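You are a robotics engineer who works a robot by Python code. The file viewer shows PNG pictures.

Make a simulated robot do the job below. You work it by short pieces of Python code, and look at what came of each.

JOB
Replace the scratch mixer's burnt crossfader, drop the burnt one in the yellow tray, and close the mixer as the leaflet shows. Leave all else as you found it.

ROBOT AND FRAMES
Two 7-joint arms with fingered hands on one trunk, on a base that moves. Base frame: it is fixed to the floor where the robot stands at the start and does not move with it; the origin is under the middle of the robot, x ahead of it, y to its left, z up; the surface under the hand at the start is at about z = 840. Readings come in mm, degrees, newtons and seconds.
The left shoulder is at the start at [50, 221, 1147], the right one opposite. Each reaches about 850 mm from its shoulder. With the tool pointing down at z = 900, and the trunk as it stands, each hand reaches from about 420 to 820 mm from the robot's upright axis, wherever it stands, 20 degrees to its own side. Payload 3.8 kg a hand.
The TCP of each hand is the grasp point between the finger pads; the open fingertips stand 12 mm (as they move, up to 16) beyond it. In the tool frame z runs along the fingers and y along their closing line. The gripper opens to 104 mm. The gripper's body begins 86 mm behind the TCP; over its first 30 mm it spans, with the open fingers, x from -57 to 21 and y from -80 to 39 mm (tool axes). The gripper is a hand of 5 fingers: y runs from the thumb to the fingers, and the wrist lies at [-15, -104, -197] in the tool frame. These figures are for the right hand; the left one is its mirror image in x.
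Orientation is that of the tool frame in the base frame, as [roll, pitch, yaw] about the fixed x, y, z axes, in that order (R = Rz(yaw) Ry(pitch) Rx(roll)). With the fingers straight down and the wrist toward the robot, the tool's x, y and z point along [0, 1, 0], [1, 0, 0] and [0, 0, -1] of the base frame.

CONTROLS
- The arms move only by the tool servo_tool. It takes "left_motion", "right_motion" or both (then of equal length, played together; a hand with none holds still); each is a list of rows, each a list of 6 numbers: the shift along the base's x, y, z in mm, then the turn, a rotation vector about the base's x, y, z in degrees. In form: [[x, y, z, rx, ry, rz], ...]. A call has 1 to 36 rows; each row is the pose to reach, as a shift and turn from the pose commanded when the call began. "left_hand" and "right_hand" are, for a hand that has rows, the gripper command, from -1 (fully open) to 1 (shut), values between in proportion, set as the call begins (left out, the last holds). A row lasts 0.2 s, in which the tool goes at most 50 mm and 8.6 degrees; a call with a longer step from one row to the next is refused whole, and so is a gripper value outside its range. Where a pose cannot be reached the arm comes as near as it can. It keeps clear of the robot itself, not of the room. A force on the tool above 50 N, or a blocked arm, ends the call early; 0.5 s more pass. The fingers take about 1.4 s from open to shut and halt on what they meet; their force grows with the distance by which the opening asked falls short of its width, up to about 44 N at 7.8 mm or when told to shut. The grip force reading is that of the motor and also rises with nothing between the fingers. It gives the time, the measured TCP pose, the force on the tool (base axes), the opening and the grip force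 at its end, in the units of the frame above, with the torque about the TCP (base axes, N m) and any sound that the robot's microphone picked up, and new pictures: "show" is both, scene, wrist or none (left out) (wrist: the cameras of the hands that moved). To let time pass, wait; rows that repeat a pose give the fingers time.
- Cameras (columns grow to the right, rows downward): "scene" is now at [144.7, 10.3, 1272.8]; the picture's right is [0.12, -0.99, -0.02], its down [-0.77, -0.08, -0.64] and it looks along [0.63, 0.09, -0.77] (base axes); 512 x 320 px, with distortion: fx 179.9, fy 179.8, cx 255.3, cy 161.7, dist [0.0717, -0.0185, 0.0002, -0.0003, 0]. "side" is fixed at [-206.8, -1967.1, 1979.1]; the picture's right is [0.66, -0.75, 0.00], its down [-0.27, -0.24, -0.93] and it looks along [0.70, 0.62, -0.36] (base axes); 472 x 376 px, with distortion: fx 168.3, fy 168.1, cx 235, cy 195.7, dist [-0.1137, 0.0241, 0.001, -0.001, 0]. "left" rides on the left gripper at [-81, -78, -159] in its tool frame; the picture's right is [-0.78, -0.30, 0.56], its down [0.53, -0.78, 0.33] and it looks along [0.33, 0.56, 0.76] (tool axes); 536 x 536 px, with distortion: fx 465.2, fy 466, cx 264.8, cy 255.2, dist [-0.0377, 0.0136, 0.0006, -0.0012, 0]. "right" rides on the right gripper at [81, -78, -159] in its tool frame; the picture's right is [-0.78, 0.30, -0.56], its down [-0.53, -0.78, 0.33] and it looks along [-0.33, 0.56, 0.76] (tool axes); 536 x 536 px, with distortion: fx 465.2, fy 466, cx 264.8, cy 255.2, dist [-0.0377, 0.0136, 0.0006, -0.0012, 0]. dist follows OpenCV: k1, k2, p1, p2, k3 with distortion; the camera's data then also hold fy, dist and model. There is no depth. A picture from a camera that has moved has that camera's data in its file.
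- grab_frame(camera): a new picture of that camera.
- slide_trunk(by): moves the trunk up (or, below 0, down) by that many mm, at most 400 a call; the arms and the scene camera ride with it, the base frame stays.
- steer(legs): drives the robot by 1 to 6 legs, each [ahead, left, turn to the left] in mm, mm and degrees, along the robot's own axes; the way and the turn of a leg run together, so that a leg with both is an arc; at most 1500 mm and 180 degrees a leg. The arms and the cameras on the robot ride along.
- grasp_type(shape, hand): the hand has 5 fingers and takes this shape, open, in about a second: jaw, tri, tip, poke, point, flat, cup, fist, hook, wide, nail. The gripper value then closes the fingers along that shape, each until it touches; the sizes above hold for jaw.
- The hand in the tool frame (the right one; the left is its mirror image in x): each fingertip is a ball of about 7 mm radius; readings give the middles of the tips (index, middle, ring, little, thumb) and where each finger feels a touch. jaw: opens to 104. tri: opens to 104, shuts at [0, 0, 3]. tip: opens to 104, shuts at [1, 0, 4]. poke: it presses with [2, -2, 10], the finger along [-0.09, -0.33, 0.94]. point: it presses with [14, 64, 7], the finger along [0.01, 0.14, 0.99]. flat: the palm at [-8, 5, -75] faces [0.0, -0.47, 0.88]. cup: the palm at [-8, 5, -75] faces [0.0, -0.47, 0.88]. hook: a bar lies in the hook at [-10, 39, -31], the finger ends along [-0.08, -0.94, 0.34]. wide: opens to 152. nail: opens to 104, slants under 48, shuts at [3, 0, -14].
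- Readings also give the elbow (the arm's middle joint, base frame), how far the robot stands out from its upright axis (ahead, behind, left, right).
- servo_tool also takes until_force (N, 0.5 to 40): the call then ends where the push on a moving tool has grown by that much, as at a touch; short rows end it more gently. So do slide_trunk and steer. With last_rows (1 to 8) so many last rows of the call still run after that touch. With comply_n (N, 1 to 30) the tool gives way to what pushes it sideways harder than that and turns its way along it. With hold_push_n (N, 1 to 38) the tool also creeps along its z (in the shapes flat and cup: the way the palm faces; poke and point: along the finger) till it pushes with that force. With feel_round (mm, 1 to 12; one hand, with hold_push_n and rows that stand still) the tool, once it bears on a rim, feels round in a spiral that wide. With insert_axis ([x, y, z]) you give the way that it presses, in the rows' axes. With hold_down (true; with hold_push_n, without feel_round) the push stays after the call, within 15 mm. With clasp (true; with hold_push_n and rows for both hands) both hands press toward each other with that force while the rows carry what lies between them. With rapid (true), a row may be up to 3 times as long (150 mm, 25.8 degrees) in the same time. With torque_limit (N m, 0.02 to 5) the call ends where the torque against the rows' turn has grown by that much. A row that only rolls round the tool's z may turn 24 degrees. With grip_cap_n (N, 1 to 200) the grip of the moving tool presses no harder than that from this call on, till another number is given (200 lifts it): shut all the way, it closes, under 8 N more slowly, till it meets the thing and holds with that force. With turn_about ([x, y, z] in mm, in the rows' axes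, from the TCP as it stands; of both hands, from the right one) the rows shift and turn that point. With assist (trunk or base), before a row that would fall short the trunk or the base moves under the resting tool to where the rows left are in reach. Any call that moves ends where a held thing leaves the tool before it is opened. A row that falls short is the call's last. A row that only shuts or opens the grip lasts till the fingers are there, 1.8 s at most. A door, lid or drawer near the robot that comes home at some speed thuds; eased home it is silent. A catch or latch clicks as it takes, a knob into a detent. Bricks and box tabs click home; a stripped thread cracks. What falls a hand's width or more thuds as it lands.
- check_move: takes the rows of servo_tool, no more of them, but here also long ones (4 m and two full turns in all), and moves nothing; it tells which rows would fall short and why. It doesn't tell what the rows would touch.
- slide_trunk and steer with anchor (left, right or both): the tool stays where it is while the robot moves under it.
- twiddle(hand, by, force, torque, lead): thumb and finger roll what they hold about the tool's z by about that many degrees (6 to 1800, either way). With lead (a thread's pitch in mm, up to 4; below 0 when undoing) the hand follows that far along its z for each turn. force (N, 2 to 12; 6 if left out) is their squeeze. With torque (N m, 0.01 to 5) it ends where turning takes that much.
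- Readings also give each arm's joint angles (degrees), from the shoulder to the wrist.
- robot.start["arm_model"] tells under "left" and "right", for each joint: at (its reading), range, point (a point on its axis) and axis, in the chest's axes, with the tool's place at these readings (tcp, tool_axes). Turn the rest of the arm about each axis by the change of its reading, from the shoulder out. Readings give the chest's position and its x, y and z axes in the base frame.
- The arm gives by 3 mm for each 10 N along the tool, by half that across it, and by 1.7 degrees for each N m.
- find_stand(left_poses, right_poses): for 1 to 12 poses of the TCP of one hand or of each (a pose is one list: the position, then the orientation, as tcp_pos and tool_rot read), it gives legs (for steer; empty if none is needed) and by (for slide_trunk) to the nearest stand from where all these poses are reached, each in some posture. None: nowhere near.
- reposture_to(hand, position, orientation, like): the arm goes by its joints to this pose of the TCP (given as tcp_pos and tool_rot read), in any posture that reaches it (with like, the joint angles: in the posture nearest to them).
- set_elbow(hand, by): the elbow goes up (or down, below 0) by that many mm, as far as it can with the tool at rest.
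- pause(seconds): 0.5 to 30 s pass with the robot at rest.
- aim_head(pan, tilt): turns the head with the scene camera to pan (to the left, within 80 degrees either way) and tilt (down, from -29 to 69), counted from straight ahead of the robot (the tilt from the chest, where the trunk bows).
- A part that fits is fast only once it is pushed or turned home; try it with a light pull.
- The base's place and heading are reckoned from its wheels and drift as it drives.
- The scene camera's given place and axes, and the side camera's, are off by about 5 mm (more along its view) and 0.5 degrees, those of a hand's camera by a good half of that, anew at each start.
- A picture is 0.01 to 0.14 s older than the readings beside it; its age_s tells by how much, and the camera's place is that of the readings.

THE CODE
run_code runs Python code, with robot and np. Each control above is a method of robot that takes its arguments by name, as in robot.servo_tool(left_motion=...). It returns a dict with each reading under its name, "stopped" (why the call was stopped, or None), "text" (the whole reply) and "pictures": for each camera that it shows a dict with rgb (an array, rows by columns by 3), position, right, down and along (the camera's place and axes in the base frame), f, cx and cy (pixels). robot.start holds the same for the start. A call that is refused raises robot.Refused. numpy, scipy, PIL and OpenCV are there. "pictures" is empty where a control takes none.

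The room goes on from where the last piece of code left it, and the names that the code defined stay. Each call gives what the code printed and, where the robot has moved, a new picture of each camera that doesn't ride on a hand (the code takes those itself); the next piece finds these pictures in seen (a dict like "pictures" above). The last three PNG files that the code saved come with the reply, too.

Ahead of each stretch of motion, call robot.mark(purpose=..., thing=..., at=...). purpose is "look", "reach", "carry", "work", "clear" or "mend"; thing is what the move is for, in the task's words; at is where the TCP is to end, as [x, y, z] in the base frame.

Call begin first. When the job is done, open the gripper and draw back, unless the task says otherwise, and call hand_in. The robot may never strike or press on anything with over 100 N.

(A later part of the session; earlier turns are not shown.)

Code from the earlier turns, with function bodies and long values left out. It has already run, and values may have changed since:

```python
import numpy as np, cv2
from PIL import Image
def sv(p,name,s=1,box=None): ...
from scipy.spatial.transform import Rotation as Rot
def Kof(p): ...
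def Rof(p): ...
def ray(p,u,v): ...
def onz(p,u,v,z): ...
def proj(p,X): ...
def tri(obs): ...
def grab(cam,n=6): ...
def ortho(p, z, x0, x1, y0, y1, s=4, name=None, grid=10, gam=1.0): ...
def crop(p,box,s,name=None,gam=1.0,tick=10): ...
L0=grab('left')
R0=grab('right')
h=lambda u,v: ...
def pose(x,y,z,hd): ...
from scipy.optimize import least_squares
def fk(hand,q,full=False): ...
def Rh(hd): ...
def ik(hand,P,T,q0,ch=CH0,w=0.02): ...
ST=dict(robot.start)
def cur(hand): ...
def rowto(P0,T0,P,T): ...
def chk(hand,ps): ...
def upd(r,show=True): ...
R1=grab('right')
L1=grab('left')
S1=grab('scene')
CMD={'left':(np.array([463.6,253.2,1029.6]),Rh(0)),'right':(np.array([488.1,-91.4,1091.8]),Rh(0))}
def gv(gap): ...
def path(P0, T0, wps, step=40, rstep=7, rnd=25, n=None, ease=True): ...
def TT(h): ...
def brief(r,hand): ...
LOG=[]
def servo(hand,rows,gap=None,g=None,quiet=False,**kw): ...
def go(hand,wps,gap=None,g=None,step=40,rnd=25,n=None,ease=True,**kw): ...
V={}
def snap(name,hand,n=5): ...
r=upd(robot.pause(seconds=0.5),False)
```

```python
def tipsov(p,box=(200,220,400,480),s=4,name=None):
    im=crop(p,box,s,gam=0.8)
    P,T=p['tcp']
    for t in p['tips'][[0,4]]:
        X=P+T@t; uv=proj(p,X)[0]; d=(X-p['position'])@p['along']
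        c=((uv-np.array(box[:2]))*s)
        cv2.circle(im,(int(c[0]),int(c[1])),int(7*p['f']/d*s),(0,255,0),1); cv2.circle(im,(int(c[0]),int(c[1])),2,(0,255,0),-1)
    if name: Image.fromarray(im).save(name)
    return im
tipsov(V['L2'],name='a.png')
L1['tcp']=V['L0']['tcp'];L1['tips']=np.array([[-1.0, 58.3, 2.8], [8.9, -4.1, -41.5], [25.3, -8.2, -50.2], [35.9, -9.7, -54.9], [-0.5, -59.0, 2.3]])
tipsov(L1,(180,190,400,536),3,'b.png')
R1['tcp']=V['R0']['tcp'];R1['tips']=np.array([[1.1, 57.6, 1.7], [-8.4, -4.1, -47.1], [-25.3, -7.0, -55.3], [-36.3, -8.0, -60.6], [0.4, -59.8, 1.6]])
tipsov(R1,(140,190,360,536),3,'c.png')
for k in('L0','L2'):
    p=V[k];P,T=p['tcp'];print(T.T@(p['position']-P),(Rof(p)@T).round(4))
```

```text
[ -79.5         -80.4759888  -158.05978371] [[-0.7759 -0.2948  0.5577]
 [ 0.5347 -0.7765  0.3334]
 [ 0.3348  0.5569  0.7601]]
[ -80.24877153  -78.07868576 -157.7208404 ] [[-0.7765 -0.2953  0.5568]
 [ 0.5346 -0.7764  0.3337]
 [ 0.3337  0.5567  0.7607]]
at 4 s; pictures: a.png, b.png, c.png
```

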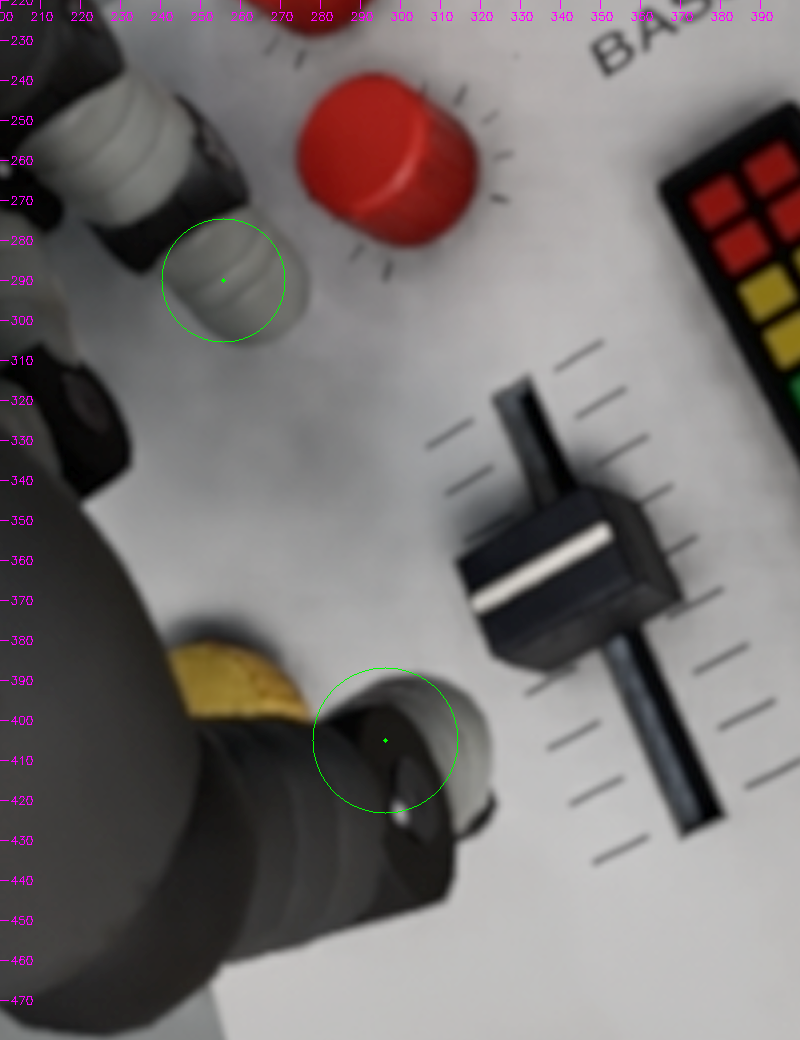

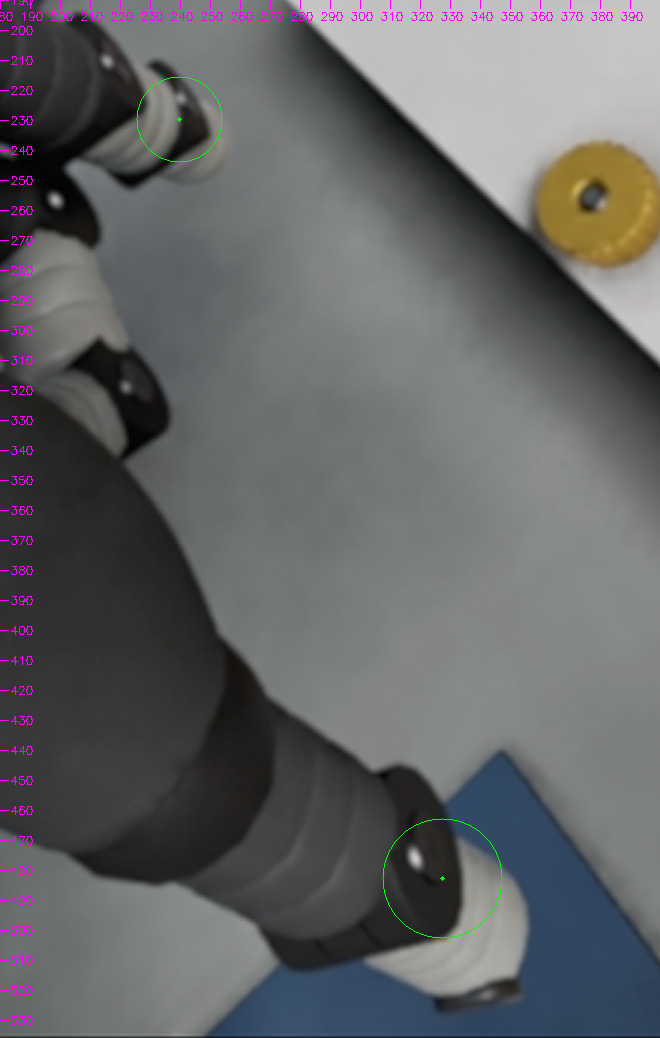

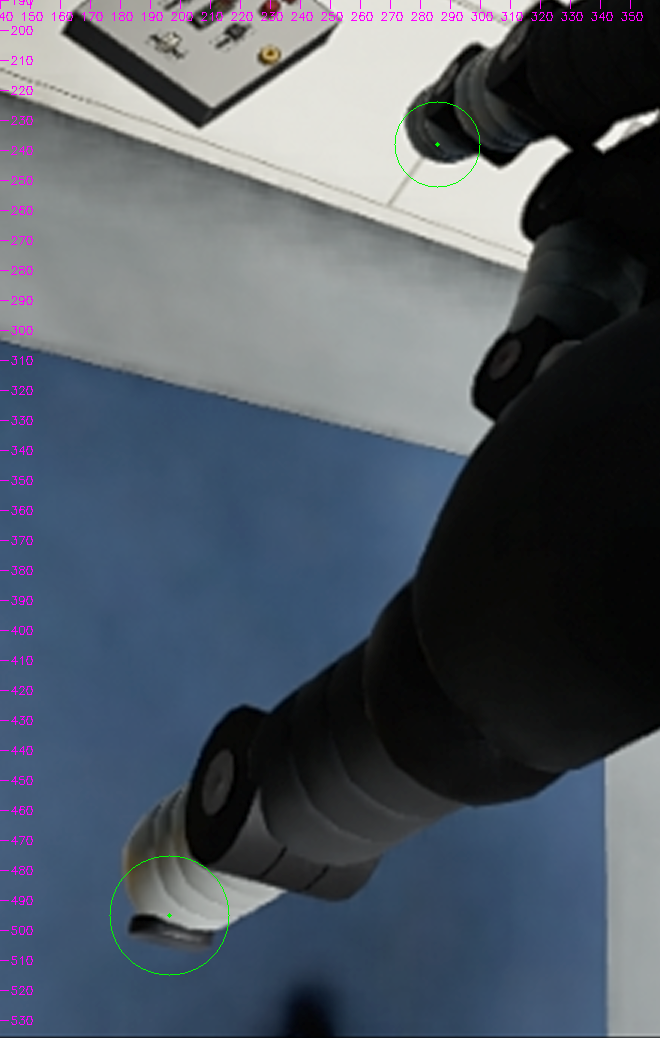

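```python
MO={'left':np.zeros(6),'right':np.zeros(6)}   # mount error in camera axes: shift mm, turn deg
def corr(p,mo=None,dp=None):
    if mo is None: mo=MO[p['hand']]
    R=Rof(p); q=dict(p); q['position']=np.asarray(p['position'])+R.T@mo[:3]
    U,_,Vt=np.linalg.svd(R);R=U@Vt
    R2=Rot.from_rotvec(np.radians(mo[3:])).as_matrix()@R
    if dp is not None:
        q['position']=q['position']+dp[:3]; R2=R2@Rot.from_rotvec(np.radians(dp[3:])).as_matrix()
    q['right'],q['down'],q['along']=R2; return q
ZP=903.
def patch(p,X,half,s=4):
    n=int(2*half*s); a=(np.arange(n)-(n-1)/2)/s
    Y,Xx=np.meshgrid(X[1]-a,X[0]-a); uv=proj(p,np.stack([Xx.ravel(),Y.ravel(),np.full(Xx.size,X[2])],1)).astype(np.float32)
    if uv.min()<1 or uv.max()>534: return None
    g=p.setdefault('gray',cv2.cvtColor(np.ascontiguousarray(p['rgb']),cv2.COLOR_RGB2GRAY).astype(np.float32))
    return cv2.remap(g,uv[:,0].reshape(n,n),uv[:,1].reshape(n,n),cv2.INTER_CUBIC)
def match(pa,pb,X,half=4.5,srch=5,s=4):
    A=patch(pa,X,half,s);B=patch(pb,X,half+srch,s)
    if A is None or B is None: return None
    f=lambda I:cv2.GaussianBlur(I,(0,0),1.2)-cv2.GaussianBlur(I,(0,0),8)
    m=cv2.matchTemplate(f(B),f(A),cv2.TM_CCOEFF_NORMED); _,sc,_,(c,r)=cv2.minMaxLoc(m)
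    if not(0<c<m.shape[1]-1 and 0<r<m.shape[0]-1): return None
    dc=.5*(m[r,c-1]-m[r,c+1])/(m[r,c-1]-2*m[r,c]+m[r,c+1]); dr=.5*(m[r-1,c]-m[r+1,c])/(m[r-1,c]-2*m[r,c]+m[r+1,c])
    d=np.array([-(r+dr-srch*s)/s,-(c+dc-srch*s)/s,0])
    return sc,proj(pb,np.array(X)+d)[0],d
# landmarks on the plate, picked in view L2 (top view at z=905)
lm={'T':(657,164),'EB':(661,150),'E':(666,132),'B':(619,145),'SS':(624,127),'tkLfl':(569,178),'tkLfr':(575.5,157),'tkLnl':(512,161),'tkLnr':(518,140),'slLn':(514,150),'tkRfl':(595,93),'tkRfr':(601.5,71.5),
'kNLa':(597,186),'kNLb':(602,166),'kFLa':(637,198),'kFLb':(642,178),'kNRa':(622,100.5),'kNRb':(628,80.5),'kFRa':(662,112),'kFRb':(668,92),'FRc':(719.5,40),'tkL3':(526,165),'tkR3':(551,81),'tkRn':(538,76),'xsl':(471,116),'xtk':(482,117)}
LM={k:[('L2',proj(V['L2'],[x,y,905])[0])] for k,(x,y) in lm.items()}
LX={k:onz(V['L2'],*LM[k][0][1],ZP) for k in LM}
def addview(nm,ref='L2',keys=None,thr=.8,srch=3.5,verbose=True):
    out=[]
    for k in (keys or LM):
        LM[k]=[o for o in LM[k] if o[0]!=nm or o is LM[k][0]]
        rf,uv=LM[k][0]
        if rf==nm: continue
        pa=cv(rf);X=onz(pa,*uv,LX[k][2])
        m=match(pa,cv(nm),X,srch=srch)
        if m and m[0]>thr: LM[k].append((nm,m[1])); out.append((k,round(m[0],2),m[2][:2].round(1).tolist()))
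    if verbose: print(nm,out)
DP={}
def cv(nm): return corr(V[nm],dp=DP.get(nm))
addview('L0')
```

```text
L0 [('T', 0.95, [-0.6, 0.2]), ('EB', 0.95, [-0.7, 0.0]), ('E', 0.94, [-0.7, -0.1]), ('B', 0.93, [-1.0, 0.0]), ('SS', 0.92, [-0.8, -0.0]), ('tkLfl', 0.94, [-1.2, 0.6]), ('tkLfr', 0.94, [-1.1, -0.1]), ('tkLnl', 0.95, [-1.7, 0.8]), ('tkLnr', 0.97, [-1.5, 0.2]), ('slLn', 0.91, [-1.5, 0.6]), ('tkRfl', 0.93, [-1.0, -0.2]), ('kNLa', 0.84, [-0.6, 0.1]), ('kNLb', 0.86, [-0.9, 0.4]), ('kFLa', 0.9, [-0.5, 0.2]), ('kFLb', 0.81, [-0.7, 0.6]), ('kNRa', 0.82, [-0.4, -0.5]), ('kNRb', 0.81, [-0.6, -0.1]), ('tkL3', 0.93, [-1.5, 0.5])]
at 4 s; pictures: none, as the robot has not moved
```

```python
V['L1']=L1;L1['hand']='left';V['R1']=R1;R1['hand']='right'
TIP=[('L2',0,(261.5,291)),('L2',4,(305,406)),('L1',0,(242,236)),('L1',4,(336,495)),('R1',0,(289,230)),('R1',4,(200,481))]
FREE={}   # free 3D points: name -> list of (view,uv)
FX={}
def ba(tipsig=3.,verbose=True,zprior=None):
    global ZP
    ks=[k for k in LM if len(LM[k])>1]; fs=[k for k in FREE if len(FREE[k])>1]
    vs=sorted({o[0] for k in ks for o in LM[k]}|{o[0] for k in fs for o in FREE[k]})
    for k in fs:
        if k not in FX: FX[k]=tri([(cv(v),*uv) for v,uv in FREE[k]])[0]
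    x0=np.r_[MO['left'],MO['right'],ZP,np.concatenate([DP.get(v,np.zeros(6)) for v in vs]),np.concatenate([LX[k][:2] for k in ks]),np.concatenate([FX[k] for k in fs]) if fs else []]
    nv=len(vs);ob={v:([],[]) for v in vs}
    for i,k in enumerate(ks):
        for v,uv in LM[k]: ob[v][0].append(i);ob[v][1].append(uv)
    for i,k in enumerate(fs):
        for v,uv in FREE[k]: ob[v][0].append(len(ks)+i);ob[v][1].append(uv)
    def un(x):
        mo={'left':x[:6],'right':x[6:12]};dp=x[13:13+6*nv].reshape(-1,6);j=13+6*nv
        X=np.c_[x[j:j+2*len(ks)].reshape(-1,2),np.full(len(ks),x[12])]
        X=np.r_[X,x[j+2*len(ks):].reshape(-1,3)]
        return mo,dp,X
    sm=np.array([3,3,3,.3,.3,.3]);sd=np.array([.5,.5,.5,.07,.07,.07])
    def f(x):
        mo,dp,X=un(x);e=[x[:6]/sm,x[6:12]/sm,(dp/sd).ravel()]
        for i,v in enumerate(vs):
            q=corr(V[v],mo[V[v]['hand']],dp[i]); e.append(((proj(q,X[ob[v][0]])-np.array(ob[v][1]))/.35).ravel())
        for v,i,uv in TIP:
            p=V[v];P,T=p['tcp'];e.append((proj(corr(p,mo[p['hand']]),P+T@p['tips'][i])[0]-uv)/tipsig)
        if zprior: e.append([(x[12]-zprior[0])/zprior[1]])
        return np.concatenate(e)
    s=least_squares(f,x0,loss='soft_l1',f_scale=2.)
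    mo,dp,X=un(s.x);MO.update(mo);ZP=s.x[12]
    for i,v in enumerate(vs):DP[v]=dp[i]
    for i,k in enumerate(ks):LX[k]=X[i]
    for i,k in enumerate(fs):FX[k]=X[len(ks)+i]
    for k in LM:
        if k not in ks: LX[k]=onz(cv(LM[k][0][0]),*LM[k][0][1],ZP)
    if verbose:
        C=np.sqrt(np.diag(np.linalg.inv(s.jac.T@s.jac)))
        print('ZP',round(ZP,2),'+-',C[12].round(2),'L',MO['left'].round(2),'R',MO['right'].round(2),'rms',np.sqrt(np.mean(s.fun**2)).round(2),'lm sd',C[13+6*nv:15+6*nv].round(2))
        for v in vs: print('  ',v,DP[v].round(2),len(ob[v][0]))
        print('  tips',(f(s.x)[-2*len(TIP)-(1 if zprior else 0):]*tipsig).round(1))
ba()
print('heading',[np.degrees(np.arctan2(*(LX[a]-LX[b])[[1,0]])).round(2) for a,b in(('tkLfl','tkLnl'),('tkLfr','tkLnr'),('kFRa','kNRa'),('tkRfl','tkRn'))])
a=crop(V['L2'],(300,320,390,400),8);b=crop(V['L0'],(410,150,500,230),8)
Image.fromarray(np.hstack([a,b])).save('a.png')
a=crop(V['L2'],(240,80,480,300),4);b=crop(V['L0'],(300,0,536,220),4)
Image.fromarray(np.hstack([a,b])).save('b.png')
```

```text
ZP 900.92 +- 2.21 L [-2.09 -2.3   2.55  0.33  0.1  -0.09] R [-1.    3.54 -1.39  0.11  0.05  0.02] rms 0.49 lm sd [1.55 1.38]
   L0 [ 0.17  0.26 -0.16 -0.02 -0.01 -0.03] 18
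   L2 [-0.17 -0.26  0.16  0.01 -0.01  0.01] 18
  tips [-0.2  2.1 -1.6  4.3  2.8 -4.2 -0.6 -5.4 -0.7  0.   0.1  1.1]
heading [np.float64(16.56), np.float64(16.43), np.float64(16.34), np.float64(16.74)]
at 4 s; pictures: a.png, b.png
```

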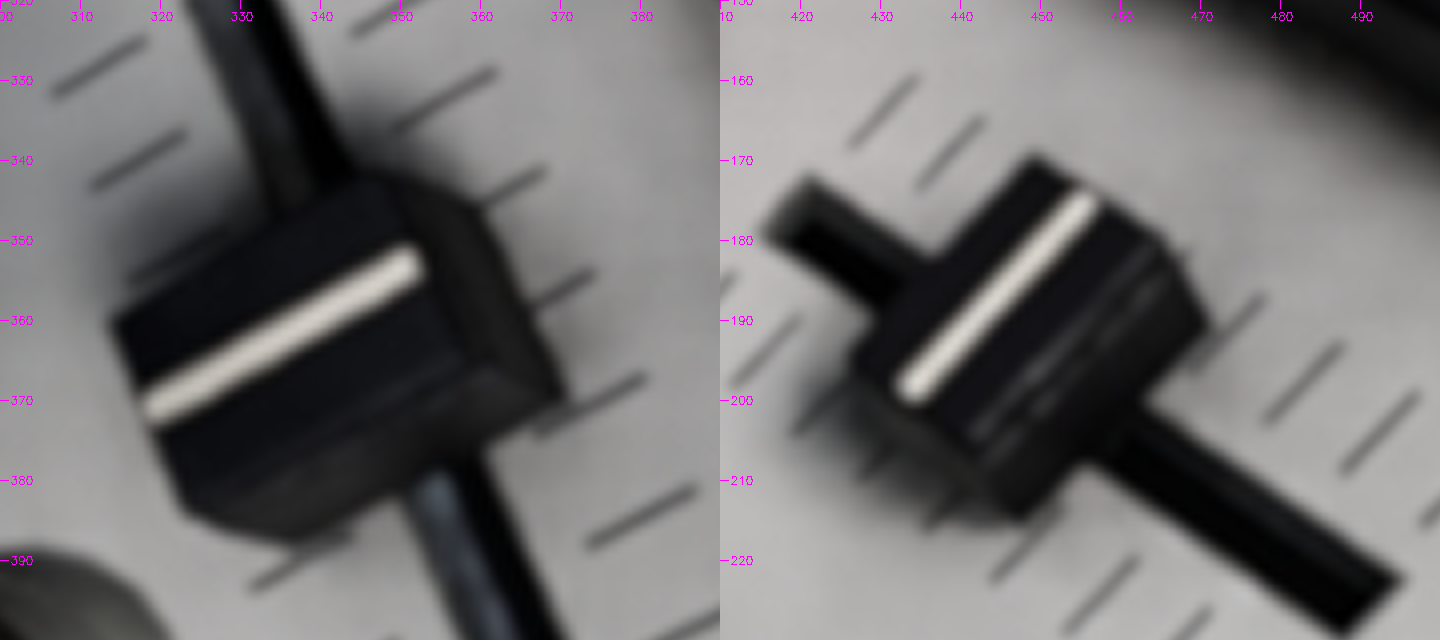

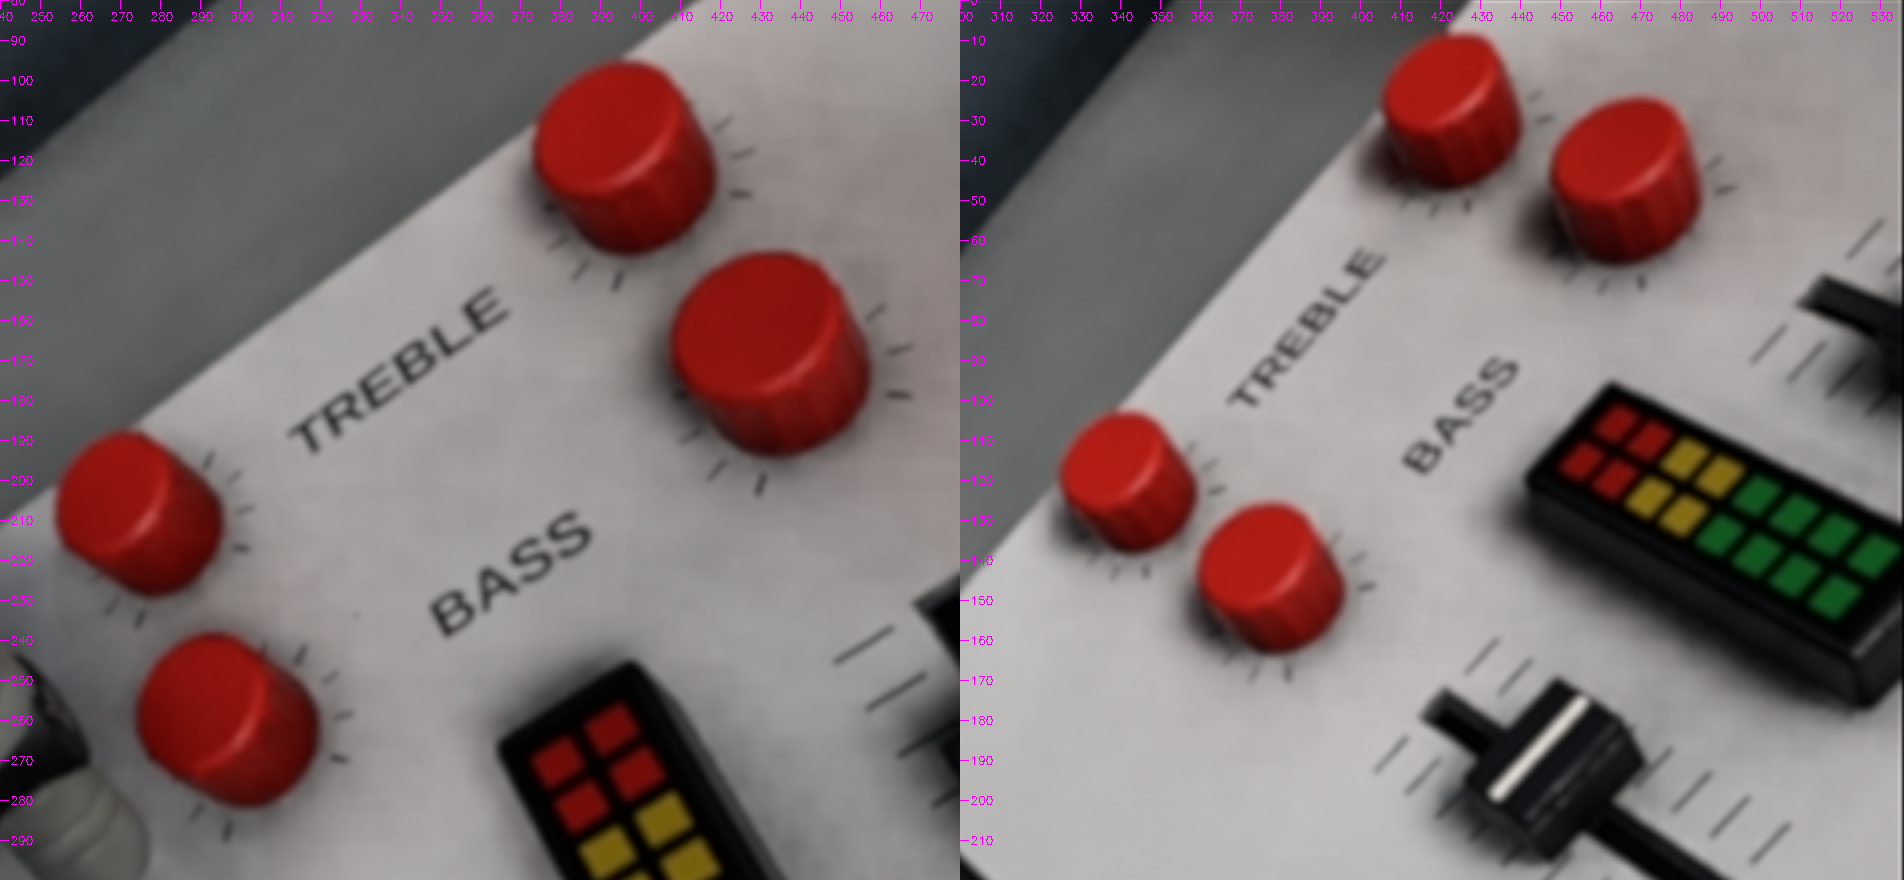

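```python
HD=16.5
U=np.array([np.cos(np.radians(HD)),np.sin(np.radians(HD)),0]);Vv=np.array([-U[1],U[0],0]);Z=np.array([0,0,1.])
def W(u,v,z): return U*u+Vv*v+Z*z
def UV(X): return np.array([X@U,X@Vv,X[2]])
def mo_(p,z,u0,u1,v0,v1,s=5,name=None,grid=10,gam=1.0):
    q=dict(p);M=np.array([U,Vv,Z])
    for k in('position','right','down','along'): q[k]=M@np.asarray(p[k])
    return ortho(q,z,u0,u1,v0,v1,s,name,grid,gam)
FREE.update({'capL_l':[('L2',(318.5,371.3)),('L0',(433.3,199))],'capL_r':[('L2',(351.8,352.4)),('L0',(455.8,174.8))],
'mFL':[('L2',(379.8,270.8)),('L0',(455,115.3))],'mFR':[('L2',(393,262.3)),('L0',(463.6,105.8))],'mNL':[('L2',(426.5,357)),('L0',(518.3,149.3))]})
ba()
for k in FREE: print(k,UV(FX[k]).round(1))
print('capL',UV((FX['capL_l']+FX['capL_r'])/2).round(1))
for k in ('tkLfl','tkLfr','tkLnl','tkLnr','slLn','FRc'): print(k,UV(LX[k]).round(1))
zc=(FX['capL_l'][2]+FX['capL_r'][2])/2
a=mo_(cv('L2'),zc,530,700,-110,40,5,gam=.7);b=mo_(cv('L0'),zc,530,700,-110,40,5,gam=.7)
Image.fromarray(np.hstack([a,b])).save('a.png')
a=mo_(cv('L2'),ZP,480,720,-170,90,3.5);b=mo_(cv('L0'),ZP,480,720,-170,90,3.5)
Image.fromarray(np.hstack([a,b])).save('b.png')
```

```text
ZP 900.91 +- 2.21 L [-2.09 -2.39  2.52  0.35  0.09 -0.12] R [-1.    3.54 -1.39  0.11  0.05  0.02] rms 0.47 lm sd [1.54 1.38]
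   L0 [ 0.16  0.24 -0.17 -0.03  0.   -0.02] 23
   L2 [-0.16 -0.24  0.17  0.02 -0.02  0.01] 23
  tips [-0.3  2.1 -1.6  4.3  2.7 -4.2 -0.5 -5.4 -0.7  0.   0.1  1.1]
capL_l [570.3  11.5 918.6]
capL_r [570.7  -8.6 918.1]
mFL [600.5 -39.9 918.9]
mFR [600.5 -47.8 919. ]
mNL [551.6 -40.1 919.1]
capL [570.5   1.5 918.4]
tkLfl [600.3  12.8 900.9]
tkLfr [600.6  -9.8 900.9]
tkLnl [539.8  12.8 900.9]
tkLnr [539.6  -9.7 900.9]
slLn [538.7   1.3 900.9]
FRc [ 706.6 -164.8  900.9]
at 4 s; pictures: a.png, b.png
```

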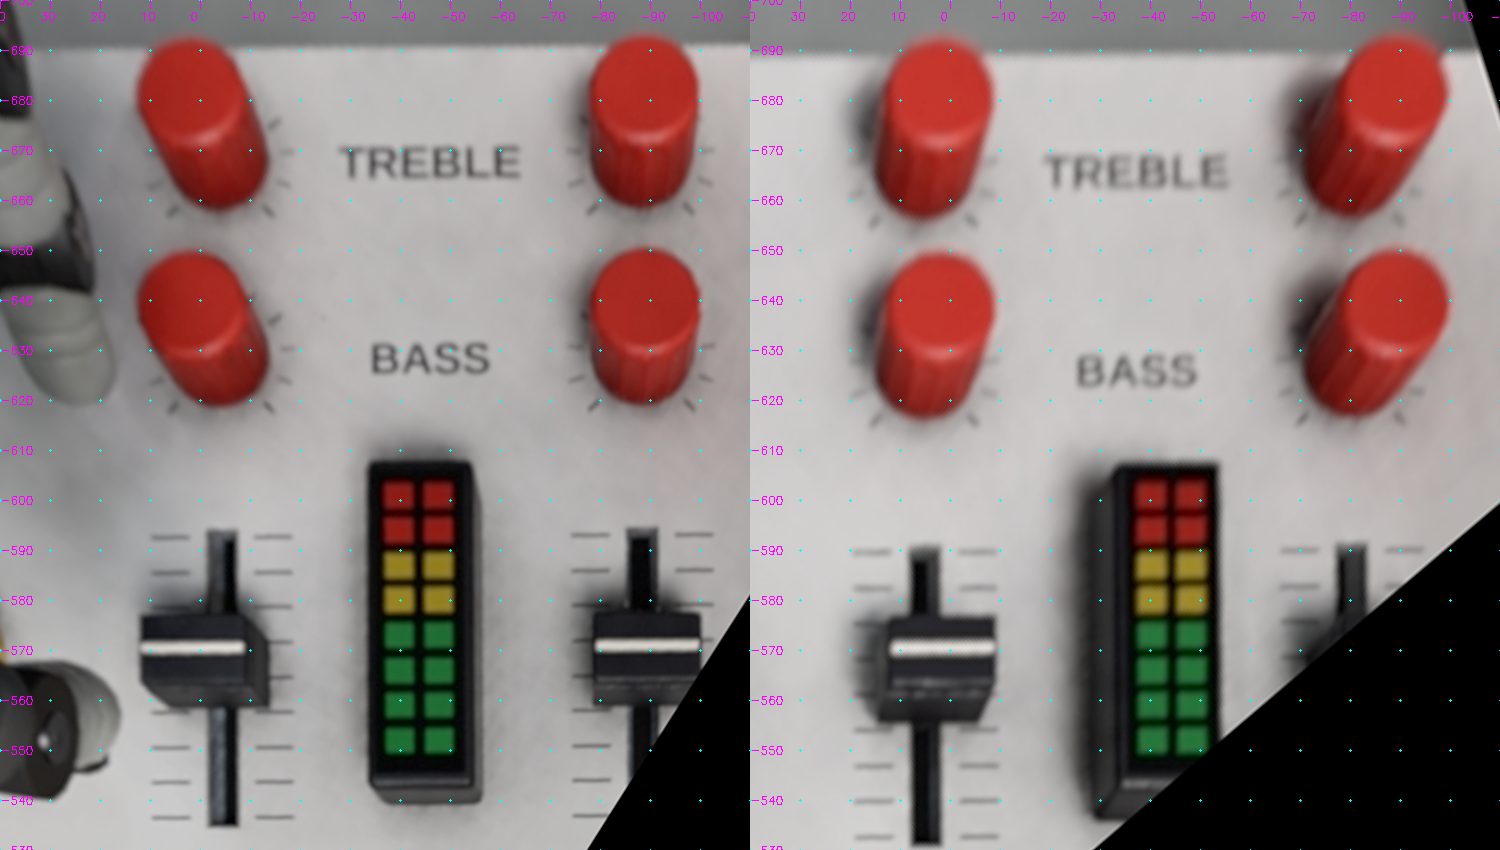

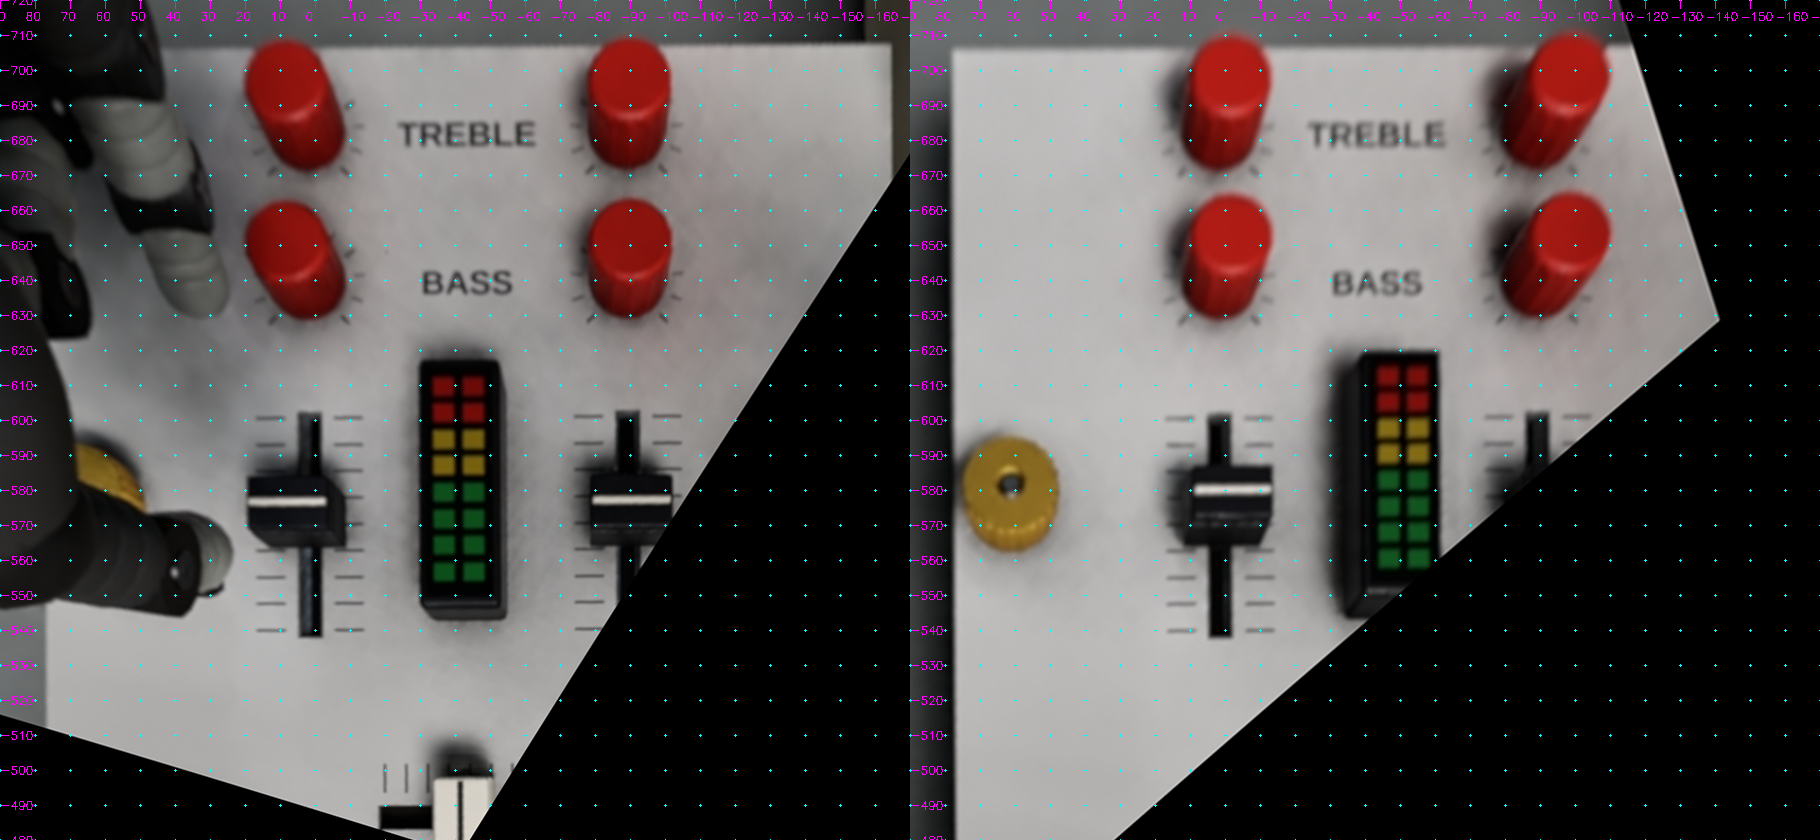

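```python
def M(u,v,z,h=None):
    X=W(u,v,z); return (X[0],X[1],X[2]) if h is None else (X[0],X[1],X[2],h)
def where(hand):
    P,T=cur(hand); t=np.array(ST[hand+'_fingertips']); m=P+T@((t[0]+t[4])/2)
    print('   uvz tcp',UV(P).round(1),'pinch mid',UV(m).round(1),'cmd',UV(CMD[hand][0]).round(1))
r=go('left',[M(570.6,1.5,945),M(570.6,1.5,917)],gap=30,step=20)
where('left')
snap('L3','left'); addview('L3'); ba()
tipsov(cv('L3'),(200,240,380,440),5,'a.png'); sv(V['L3'],'b.png',2)
```

```text
left t 5.0 pos [546.7, 164.7, 915.8] rot [-180.0, 0.2, 106.4] F [1.5, -0.1, -0.5] M [-0.02, 0.04, -0.01] gap 27.8 gf 0.1 idx [-0.2, 21.8, 3.4] th [0.4, -23.5, 3.0] stop None {}
   > left joints allow a turn about the tool's z of: [220.0, -120.0]
   uvz tcp [571.    2.6 915.8] pinch mid [570.1   2.7 912.6] cmd [570.6   1.5 917. ]
L3 [('T', 0.97, [-0.0, 0.0]), ('EB', 0.96, [-0.1, -0.1]), ('E', 0.96, [-0.1, -0.1]), ('B', 0.95, [-0.3, 0.0]), ('SS', 0.96, [-0.3, -0.1]), ('tkLfr', 0.96, [-0.5, 0.2]), ('tkLnr', 0.98, [-0.8, 0.2]), ('slLn', 0.88, [-0.7, -0.1]), ('tkRfl', 0.97, [-0.5, -0.1]), ('tkRfr', 0.97, [-0.3, -0.6]), ('kNLb', 0.87, [-0.1, 0.3]), ('kFLa', 0.9, [0.1, 0.0]), ('kFLb', 0.88, [0.1, 0.4]), ('kNRa', 0.84, [0.1, -0.4]), ('kNRb', 0.89, [-0.2, -0.3]), ('kFRa', 0.86, [0.1, -0.4]), ('kFRb', 0.86, [0.1, -0.1]), ('tkR3', 0.97, [-0.5, -0.5])]
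ZP 901.86 +- 2.07 L [-2.18 -2.26  2.9   0.3   0.05 -0.17] R [-1.    3.54 -1.39  0.11  0.05  0.02] rms 0.49 lm sd [1.22 1.28]
   L0 [ 0.18  0.06 -0.16 -0.01  0.01 -0.  ] 23
   L2 [-0.57 -0.35  0.57  0.01 -0.04  0.01] 27
   L3 [ 0.33  0.28 -0.36 -0.01  0.01 -0.01] 18
  tips [-0.4  2.3 -1.5  4.7  2.5 -4.1 -0.2 -4.9 -0.7  0.   0.1  1.1]
at 5 s; pictures: scene, side, a.png, b.png
```

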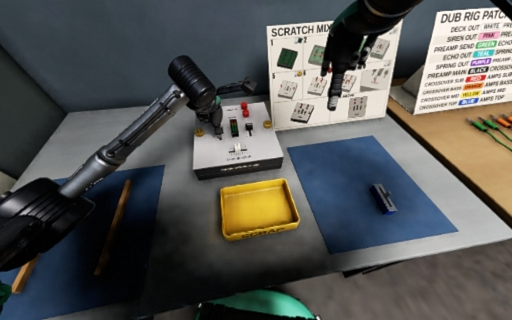

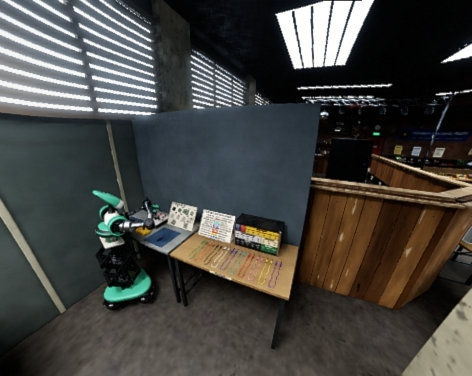

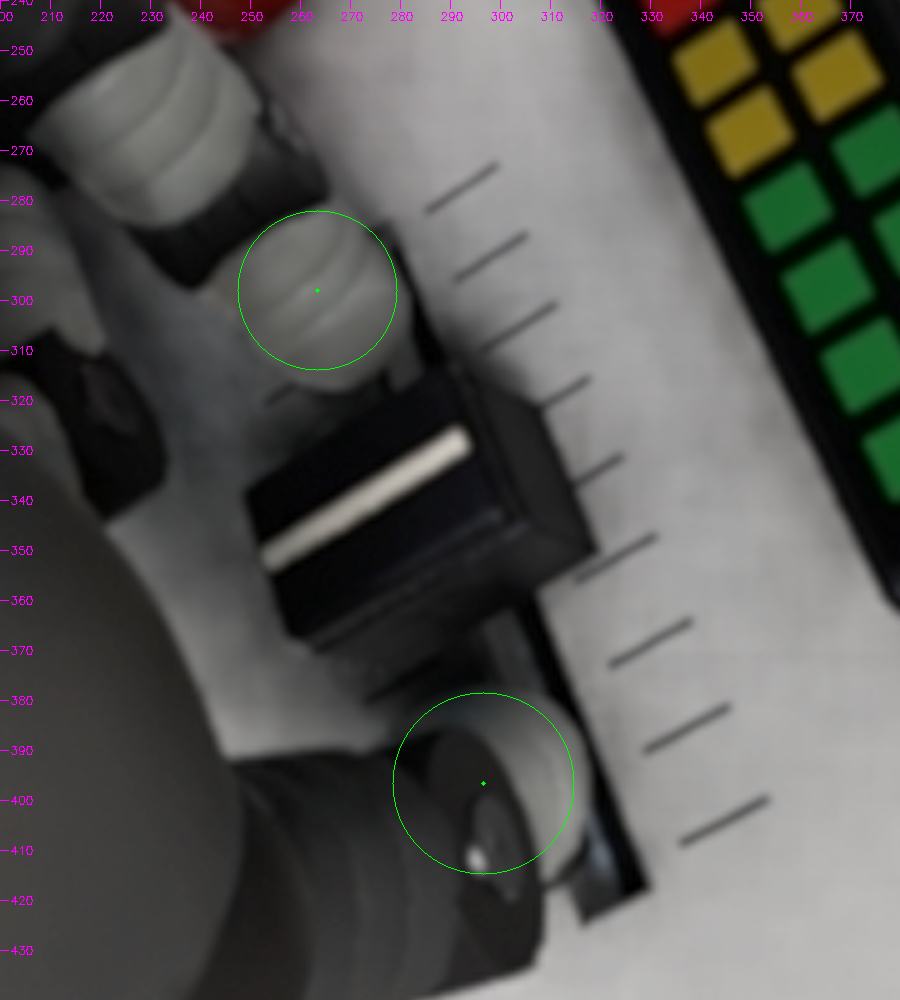

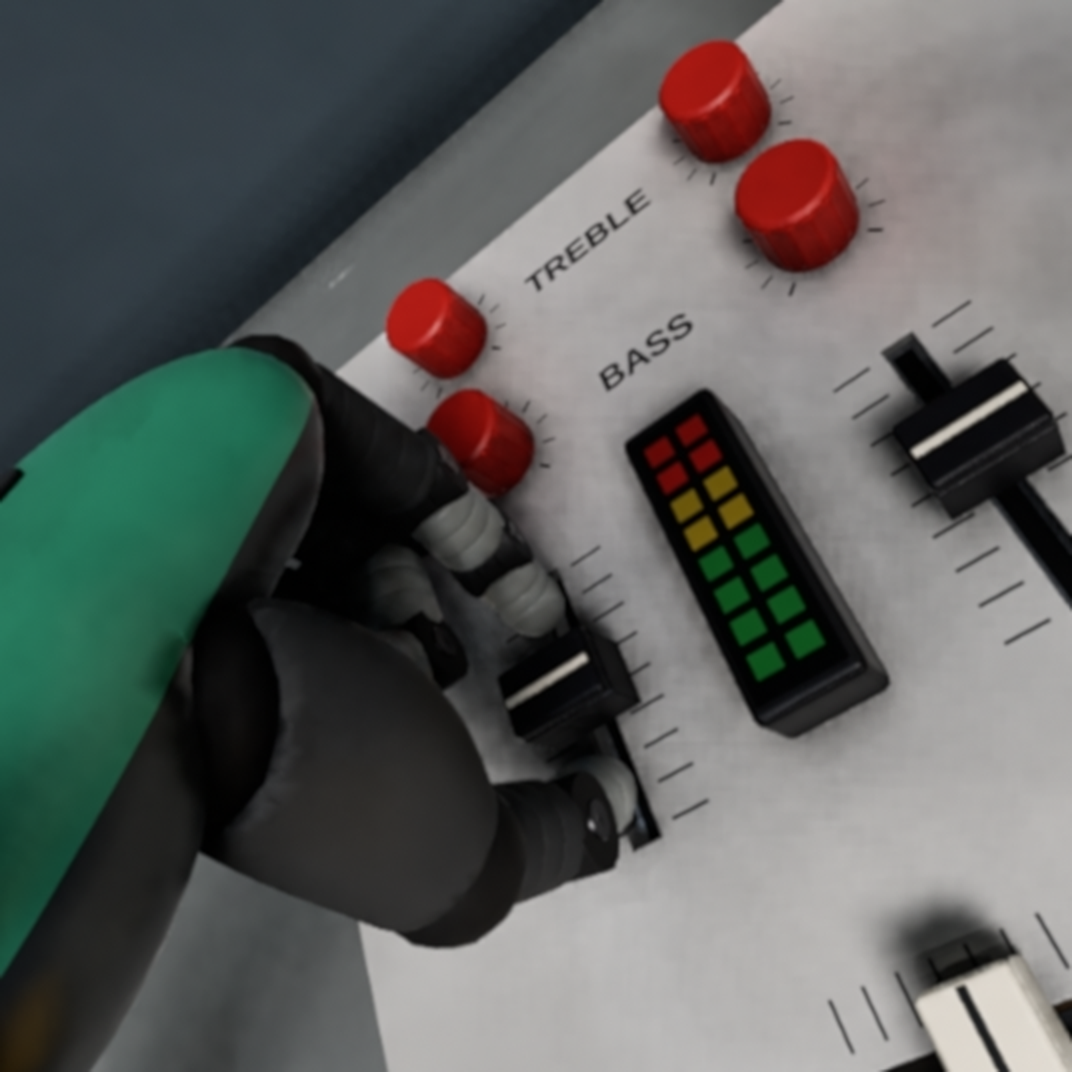

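```python
print(UV((FX['capL_l']+FX['capL_r'])/2).round(1))
Z0=[[0,0,0,0,0,0]]
robot.mark(purpose='work',thing='left black fader cap',at=list(M(570.6,1.5,945)))
r=servo('left',Z0,g=1,grip_cap_n=20); where('left')
print(r['text'])
snap('L4','left'); tipsov(cv('L4'),(200,240,380,440),5,'a.png')
```

```text
[570.    1.3 919.2]
left t 6.5 pos [546.9, 164.7, 916.0] rot [-180.0, 0.2, 106.4] F [0.1, 0.9, 0.7] M [0.03, 0.0, 0.03] gap 7.9 gf 20.3 idx [-2.0, 10.1, 3.7] th [0.5, -12.7, 2.0] stop None {'left_mean force': [0.36, 0.04, 0.01], 'left_touch': [[-2.7, 6.3, 4.2], None, None, None, [-0.4, -9.0, 3.1]], 'right_mean force': [0.08, 0.04, 0.03]}
   > left joints allow a turn about the tool's z of: [220.0, -120.0]
   uvz tcp [571.2   2.6 916. ] pinch mid [569.9   1.8 913.2] cmd [570.6   1.5 917. ]
clock: 6.5
left_tcp_pos: [546.9, 164.7, 916.0]
left_tool_rot: [-180.0, 0.2, 106.4]
left_wrist_force: [0.1, 0.9, 0.7]
left_mean force: [0.36, 0.04, 0.01]
left_ft_torque: [0.03, 0.0, 0.03]
left_finger_gap: 7.9
left_finger_force: 20.3
left_shape: tip
left_fingertips: [[-2.0, 10.1, 3.7], [8.3, -4.5, -51.7], [25.2, -7.2, -60.0], [35.9, -8.4, -65.9], [0.5, -12.7, 2.0]]
left_touch: [[-2.7, 6.3, 4.2], -, -, -, [-0.4, -9.0, 3.1]]
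left_joint angles: [50.5, 34.0, -39.7, 111.5, 23.1, -99.7, 56.9]
left_elbow: [239.8, 367.6, 976.3]
right_tcp_pos: [488.5, -91.4, 1091.4]
right_tool_rot: [180.0, 0.1, 90.0]
right_wrist_force: [0.0, 1.1, -0.3]
right_mean force: [0.08, 0.04, 0.03]
right_ft_torque: [-0.01, -0.01, -0.01]
right_finger_gap: 103.6
right_finger_force: 0.1
right_shape: tip
right_fingertips: [[1.1, 57.6, 1.7], [-8.4, -4.1, -47.1], [-25.3, -7.0, -55.3], [-36.0, -7.8, -62.2], [0.4, -59.8, 1.6]]
right_joint angles: [92.2, 38.9, -58.6, 115.9, -118.9, 104.3, -115.9]
right_elbow: [296.4, -382.3, 1135.7]
left joints allow a turn about the tool's z of: [220.0, -120.0]
trunk travel left (down, up): [-225.0, 231.0]
robot x, y, heading: [-2.0, -4.0, -0.0]
stands out: [589.0, 316.0, 446.0, 457.0]
chest position: [10.3, 0.7, 1151.7]
chest axes: [[0.99, 0.0, -0.141], [0.0, 1.0, -0.0001], [0.141, 0.0001, 0.99]]
head pan, tilt: [6.9, 42.5]
at 7 s; pictures: scene, side, a.png
```

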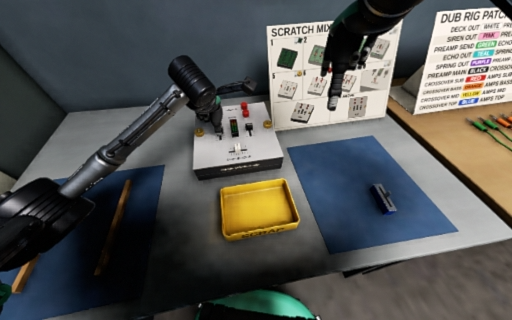

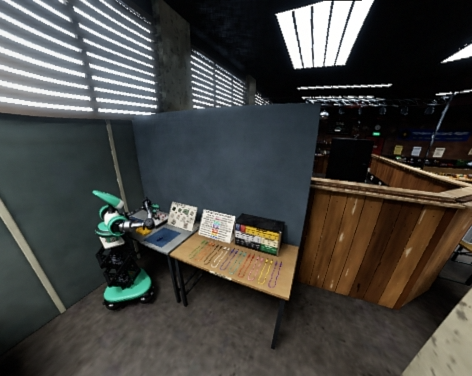

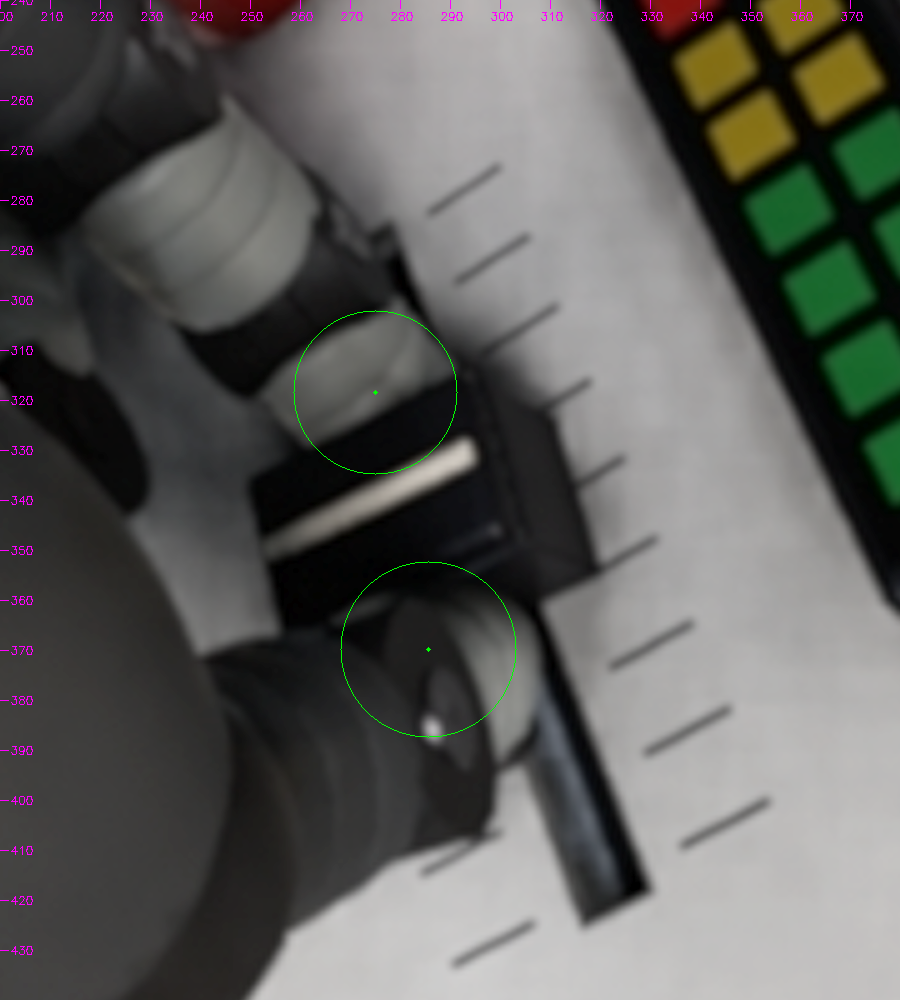

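```python
r=servo('left',[[0,0,z,0,0,0] for z in (2,4,7,10,14,19,25,30)],until_force=25); where('left')
snap('L5','left'); tipsov(cv('L5'),(200,240,400,460),5,'a.png')
```

```text
left t 8.5 pos [547.6, 163.8, 945.4] rot [-180.0, 0.2, 106.4] F [-0.4, 0.4, 0.0] M [0.0, -0.01, 0.0] gap 7.1 gf 20.2 idx [-1.3, 10.1, 4.5] th [-0.4, -13.7, 3.8] stop None {'left_touch': [[-1.1, 5.8, 3.8], None, None, None, [-0.3, -9.0, 3.3]]}
   > left joints allow a turn about the tool's z of: [210.0, -20.0]
   uvz tcp [571.6   1.5 945.4] pinch mid [5.698e+02 7.000e-01 9.413e+02] cmd [570.6   1.5 947. ]
at 8 s; pictures: scene, side, a.png
```

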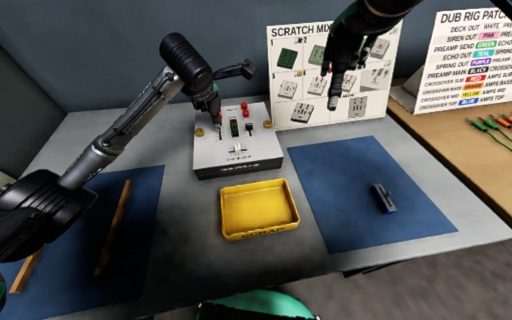

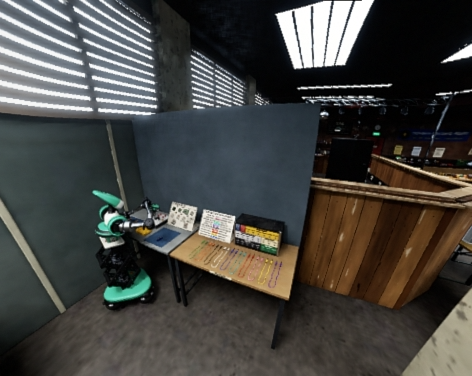

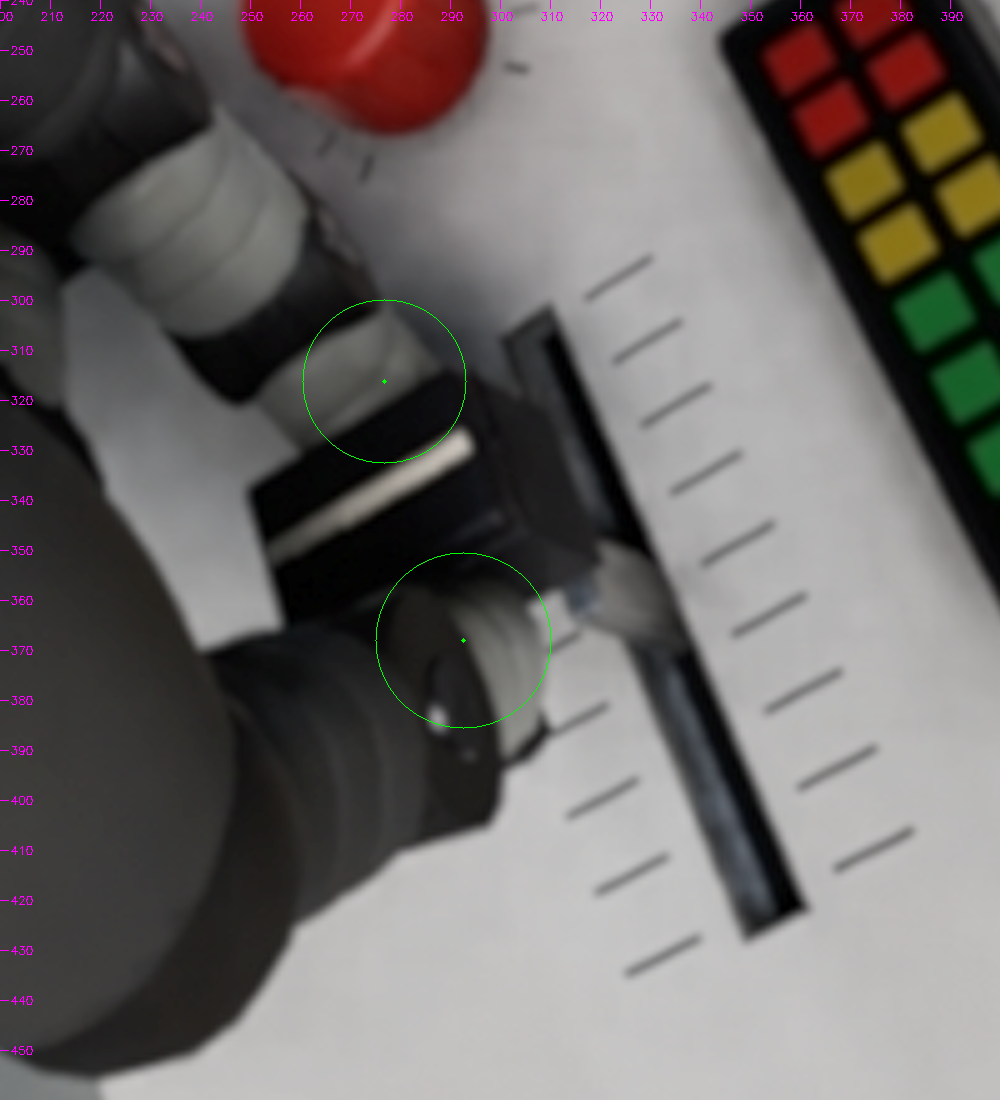

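```python
robot.mark(purpose='carry',thing='left black fader cap',at=list(M(560,150,856)))
r=go('left',[M(560,150,950),M(560,150,866)],rnd=45); where('left')
snap('L6','left'); sv(V['L6'],'a.png',2)
r=servo('left',[[0,0,-1.2*i,0,0,0] for i in range(1,17)],until_force=2.5); where('left')
snap('L7','left'); tipsov(cv('L7'),(200,240,400,460),5,'b.png')
```

```text
left t 10.7 pos [494.9, 303.2, 866.3] rot [-180.0, 0.2, 106.4] F [0.3, -0.1, 0.6] M [0.01, 0.02, -0.02] gap 7.1 gf 19.8 idx [-1.3, 10.1, 4.5] th [-0.4, -13.7, 3.8] stop None {'left_touch': [[-1.1, 5.2, 4.7], None, None, None, [0.4, -9.7, 2.8]]}
   > left joints allow a turn about the tool's z of: [220.0, -110.0]
   uvz tcp [560.6 150.2 866.3] pinch mid [558.8 149.3 862.2] cmd [560. 150. 866.]
left t 13.9 pos [494.2, 302.4, 852.5] rot [-180.0, 0.2, 106.4] F [-0.5, -0.1, 2.2] M [0.02, -0.03, -0.04] gap 7.1 gf 19.4 idx [-1.5, 8.7, 3.8] th [-0.2, -14.1, 3.0] stop stopped in row 14 (left hand): the force on the tool changed by as much as was asked; the commanded pose now lies on the row's line, as far along as the tool got {'left_touch': [[-0.8, 6.6, 3.5], None, None, None, [0.1, -8.7, 2.7]]}
   > left joints allow a turn about the tool's z of: [220.0, -50.0]
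   > stopped in row 14 (left hand): the force on the tool changed by as much as was asked; the commanded pose now lies on the row's line, as far along as the tool got
   uvz tcp [559.7 149.6 852.5] pinch mid [557.  148.7 849.1] cmd [559.7 149.6 852.5]
at 14 s; pictures: scene, side, a.png, b.png
```

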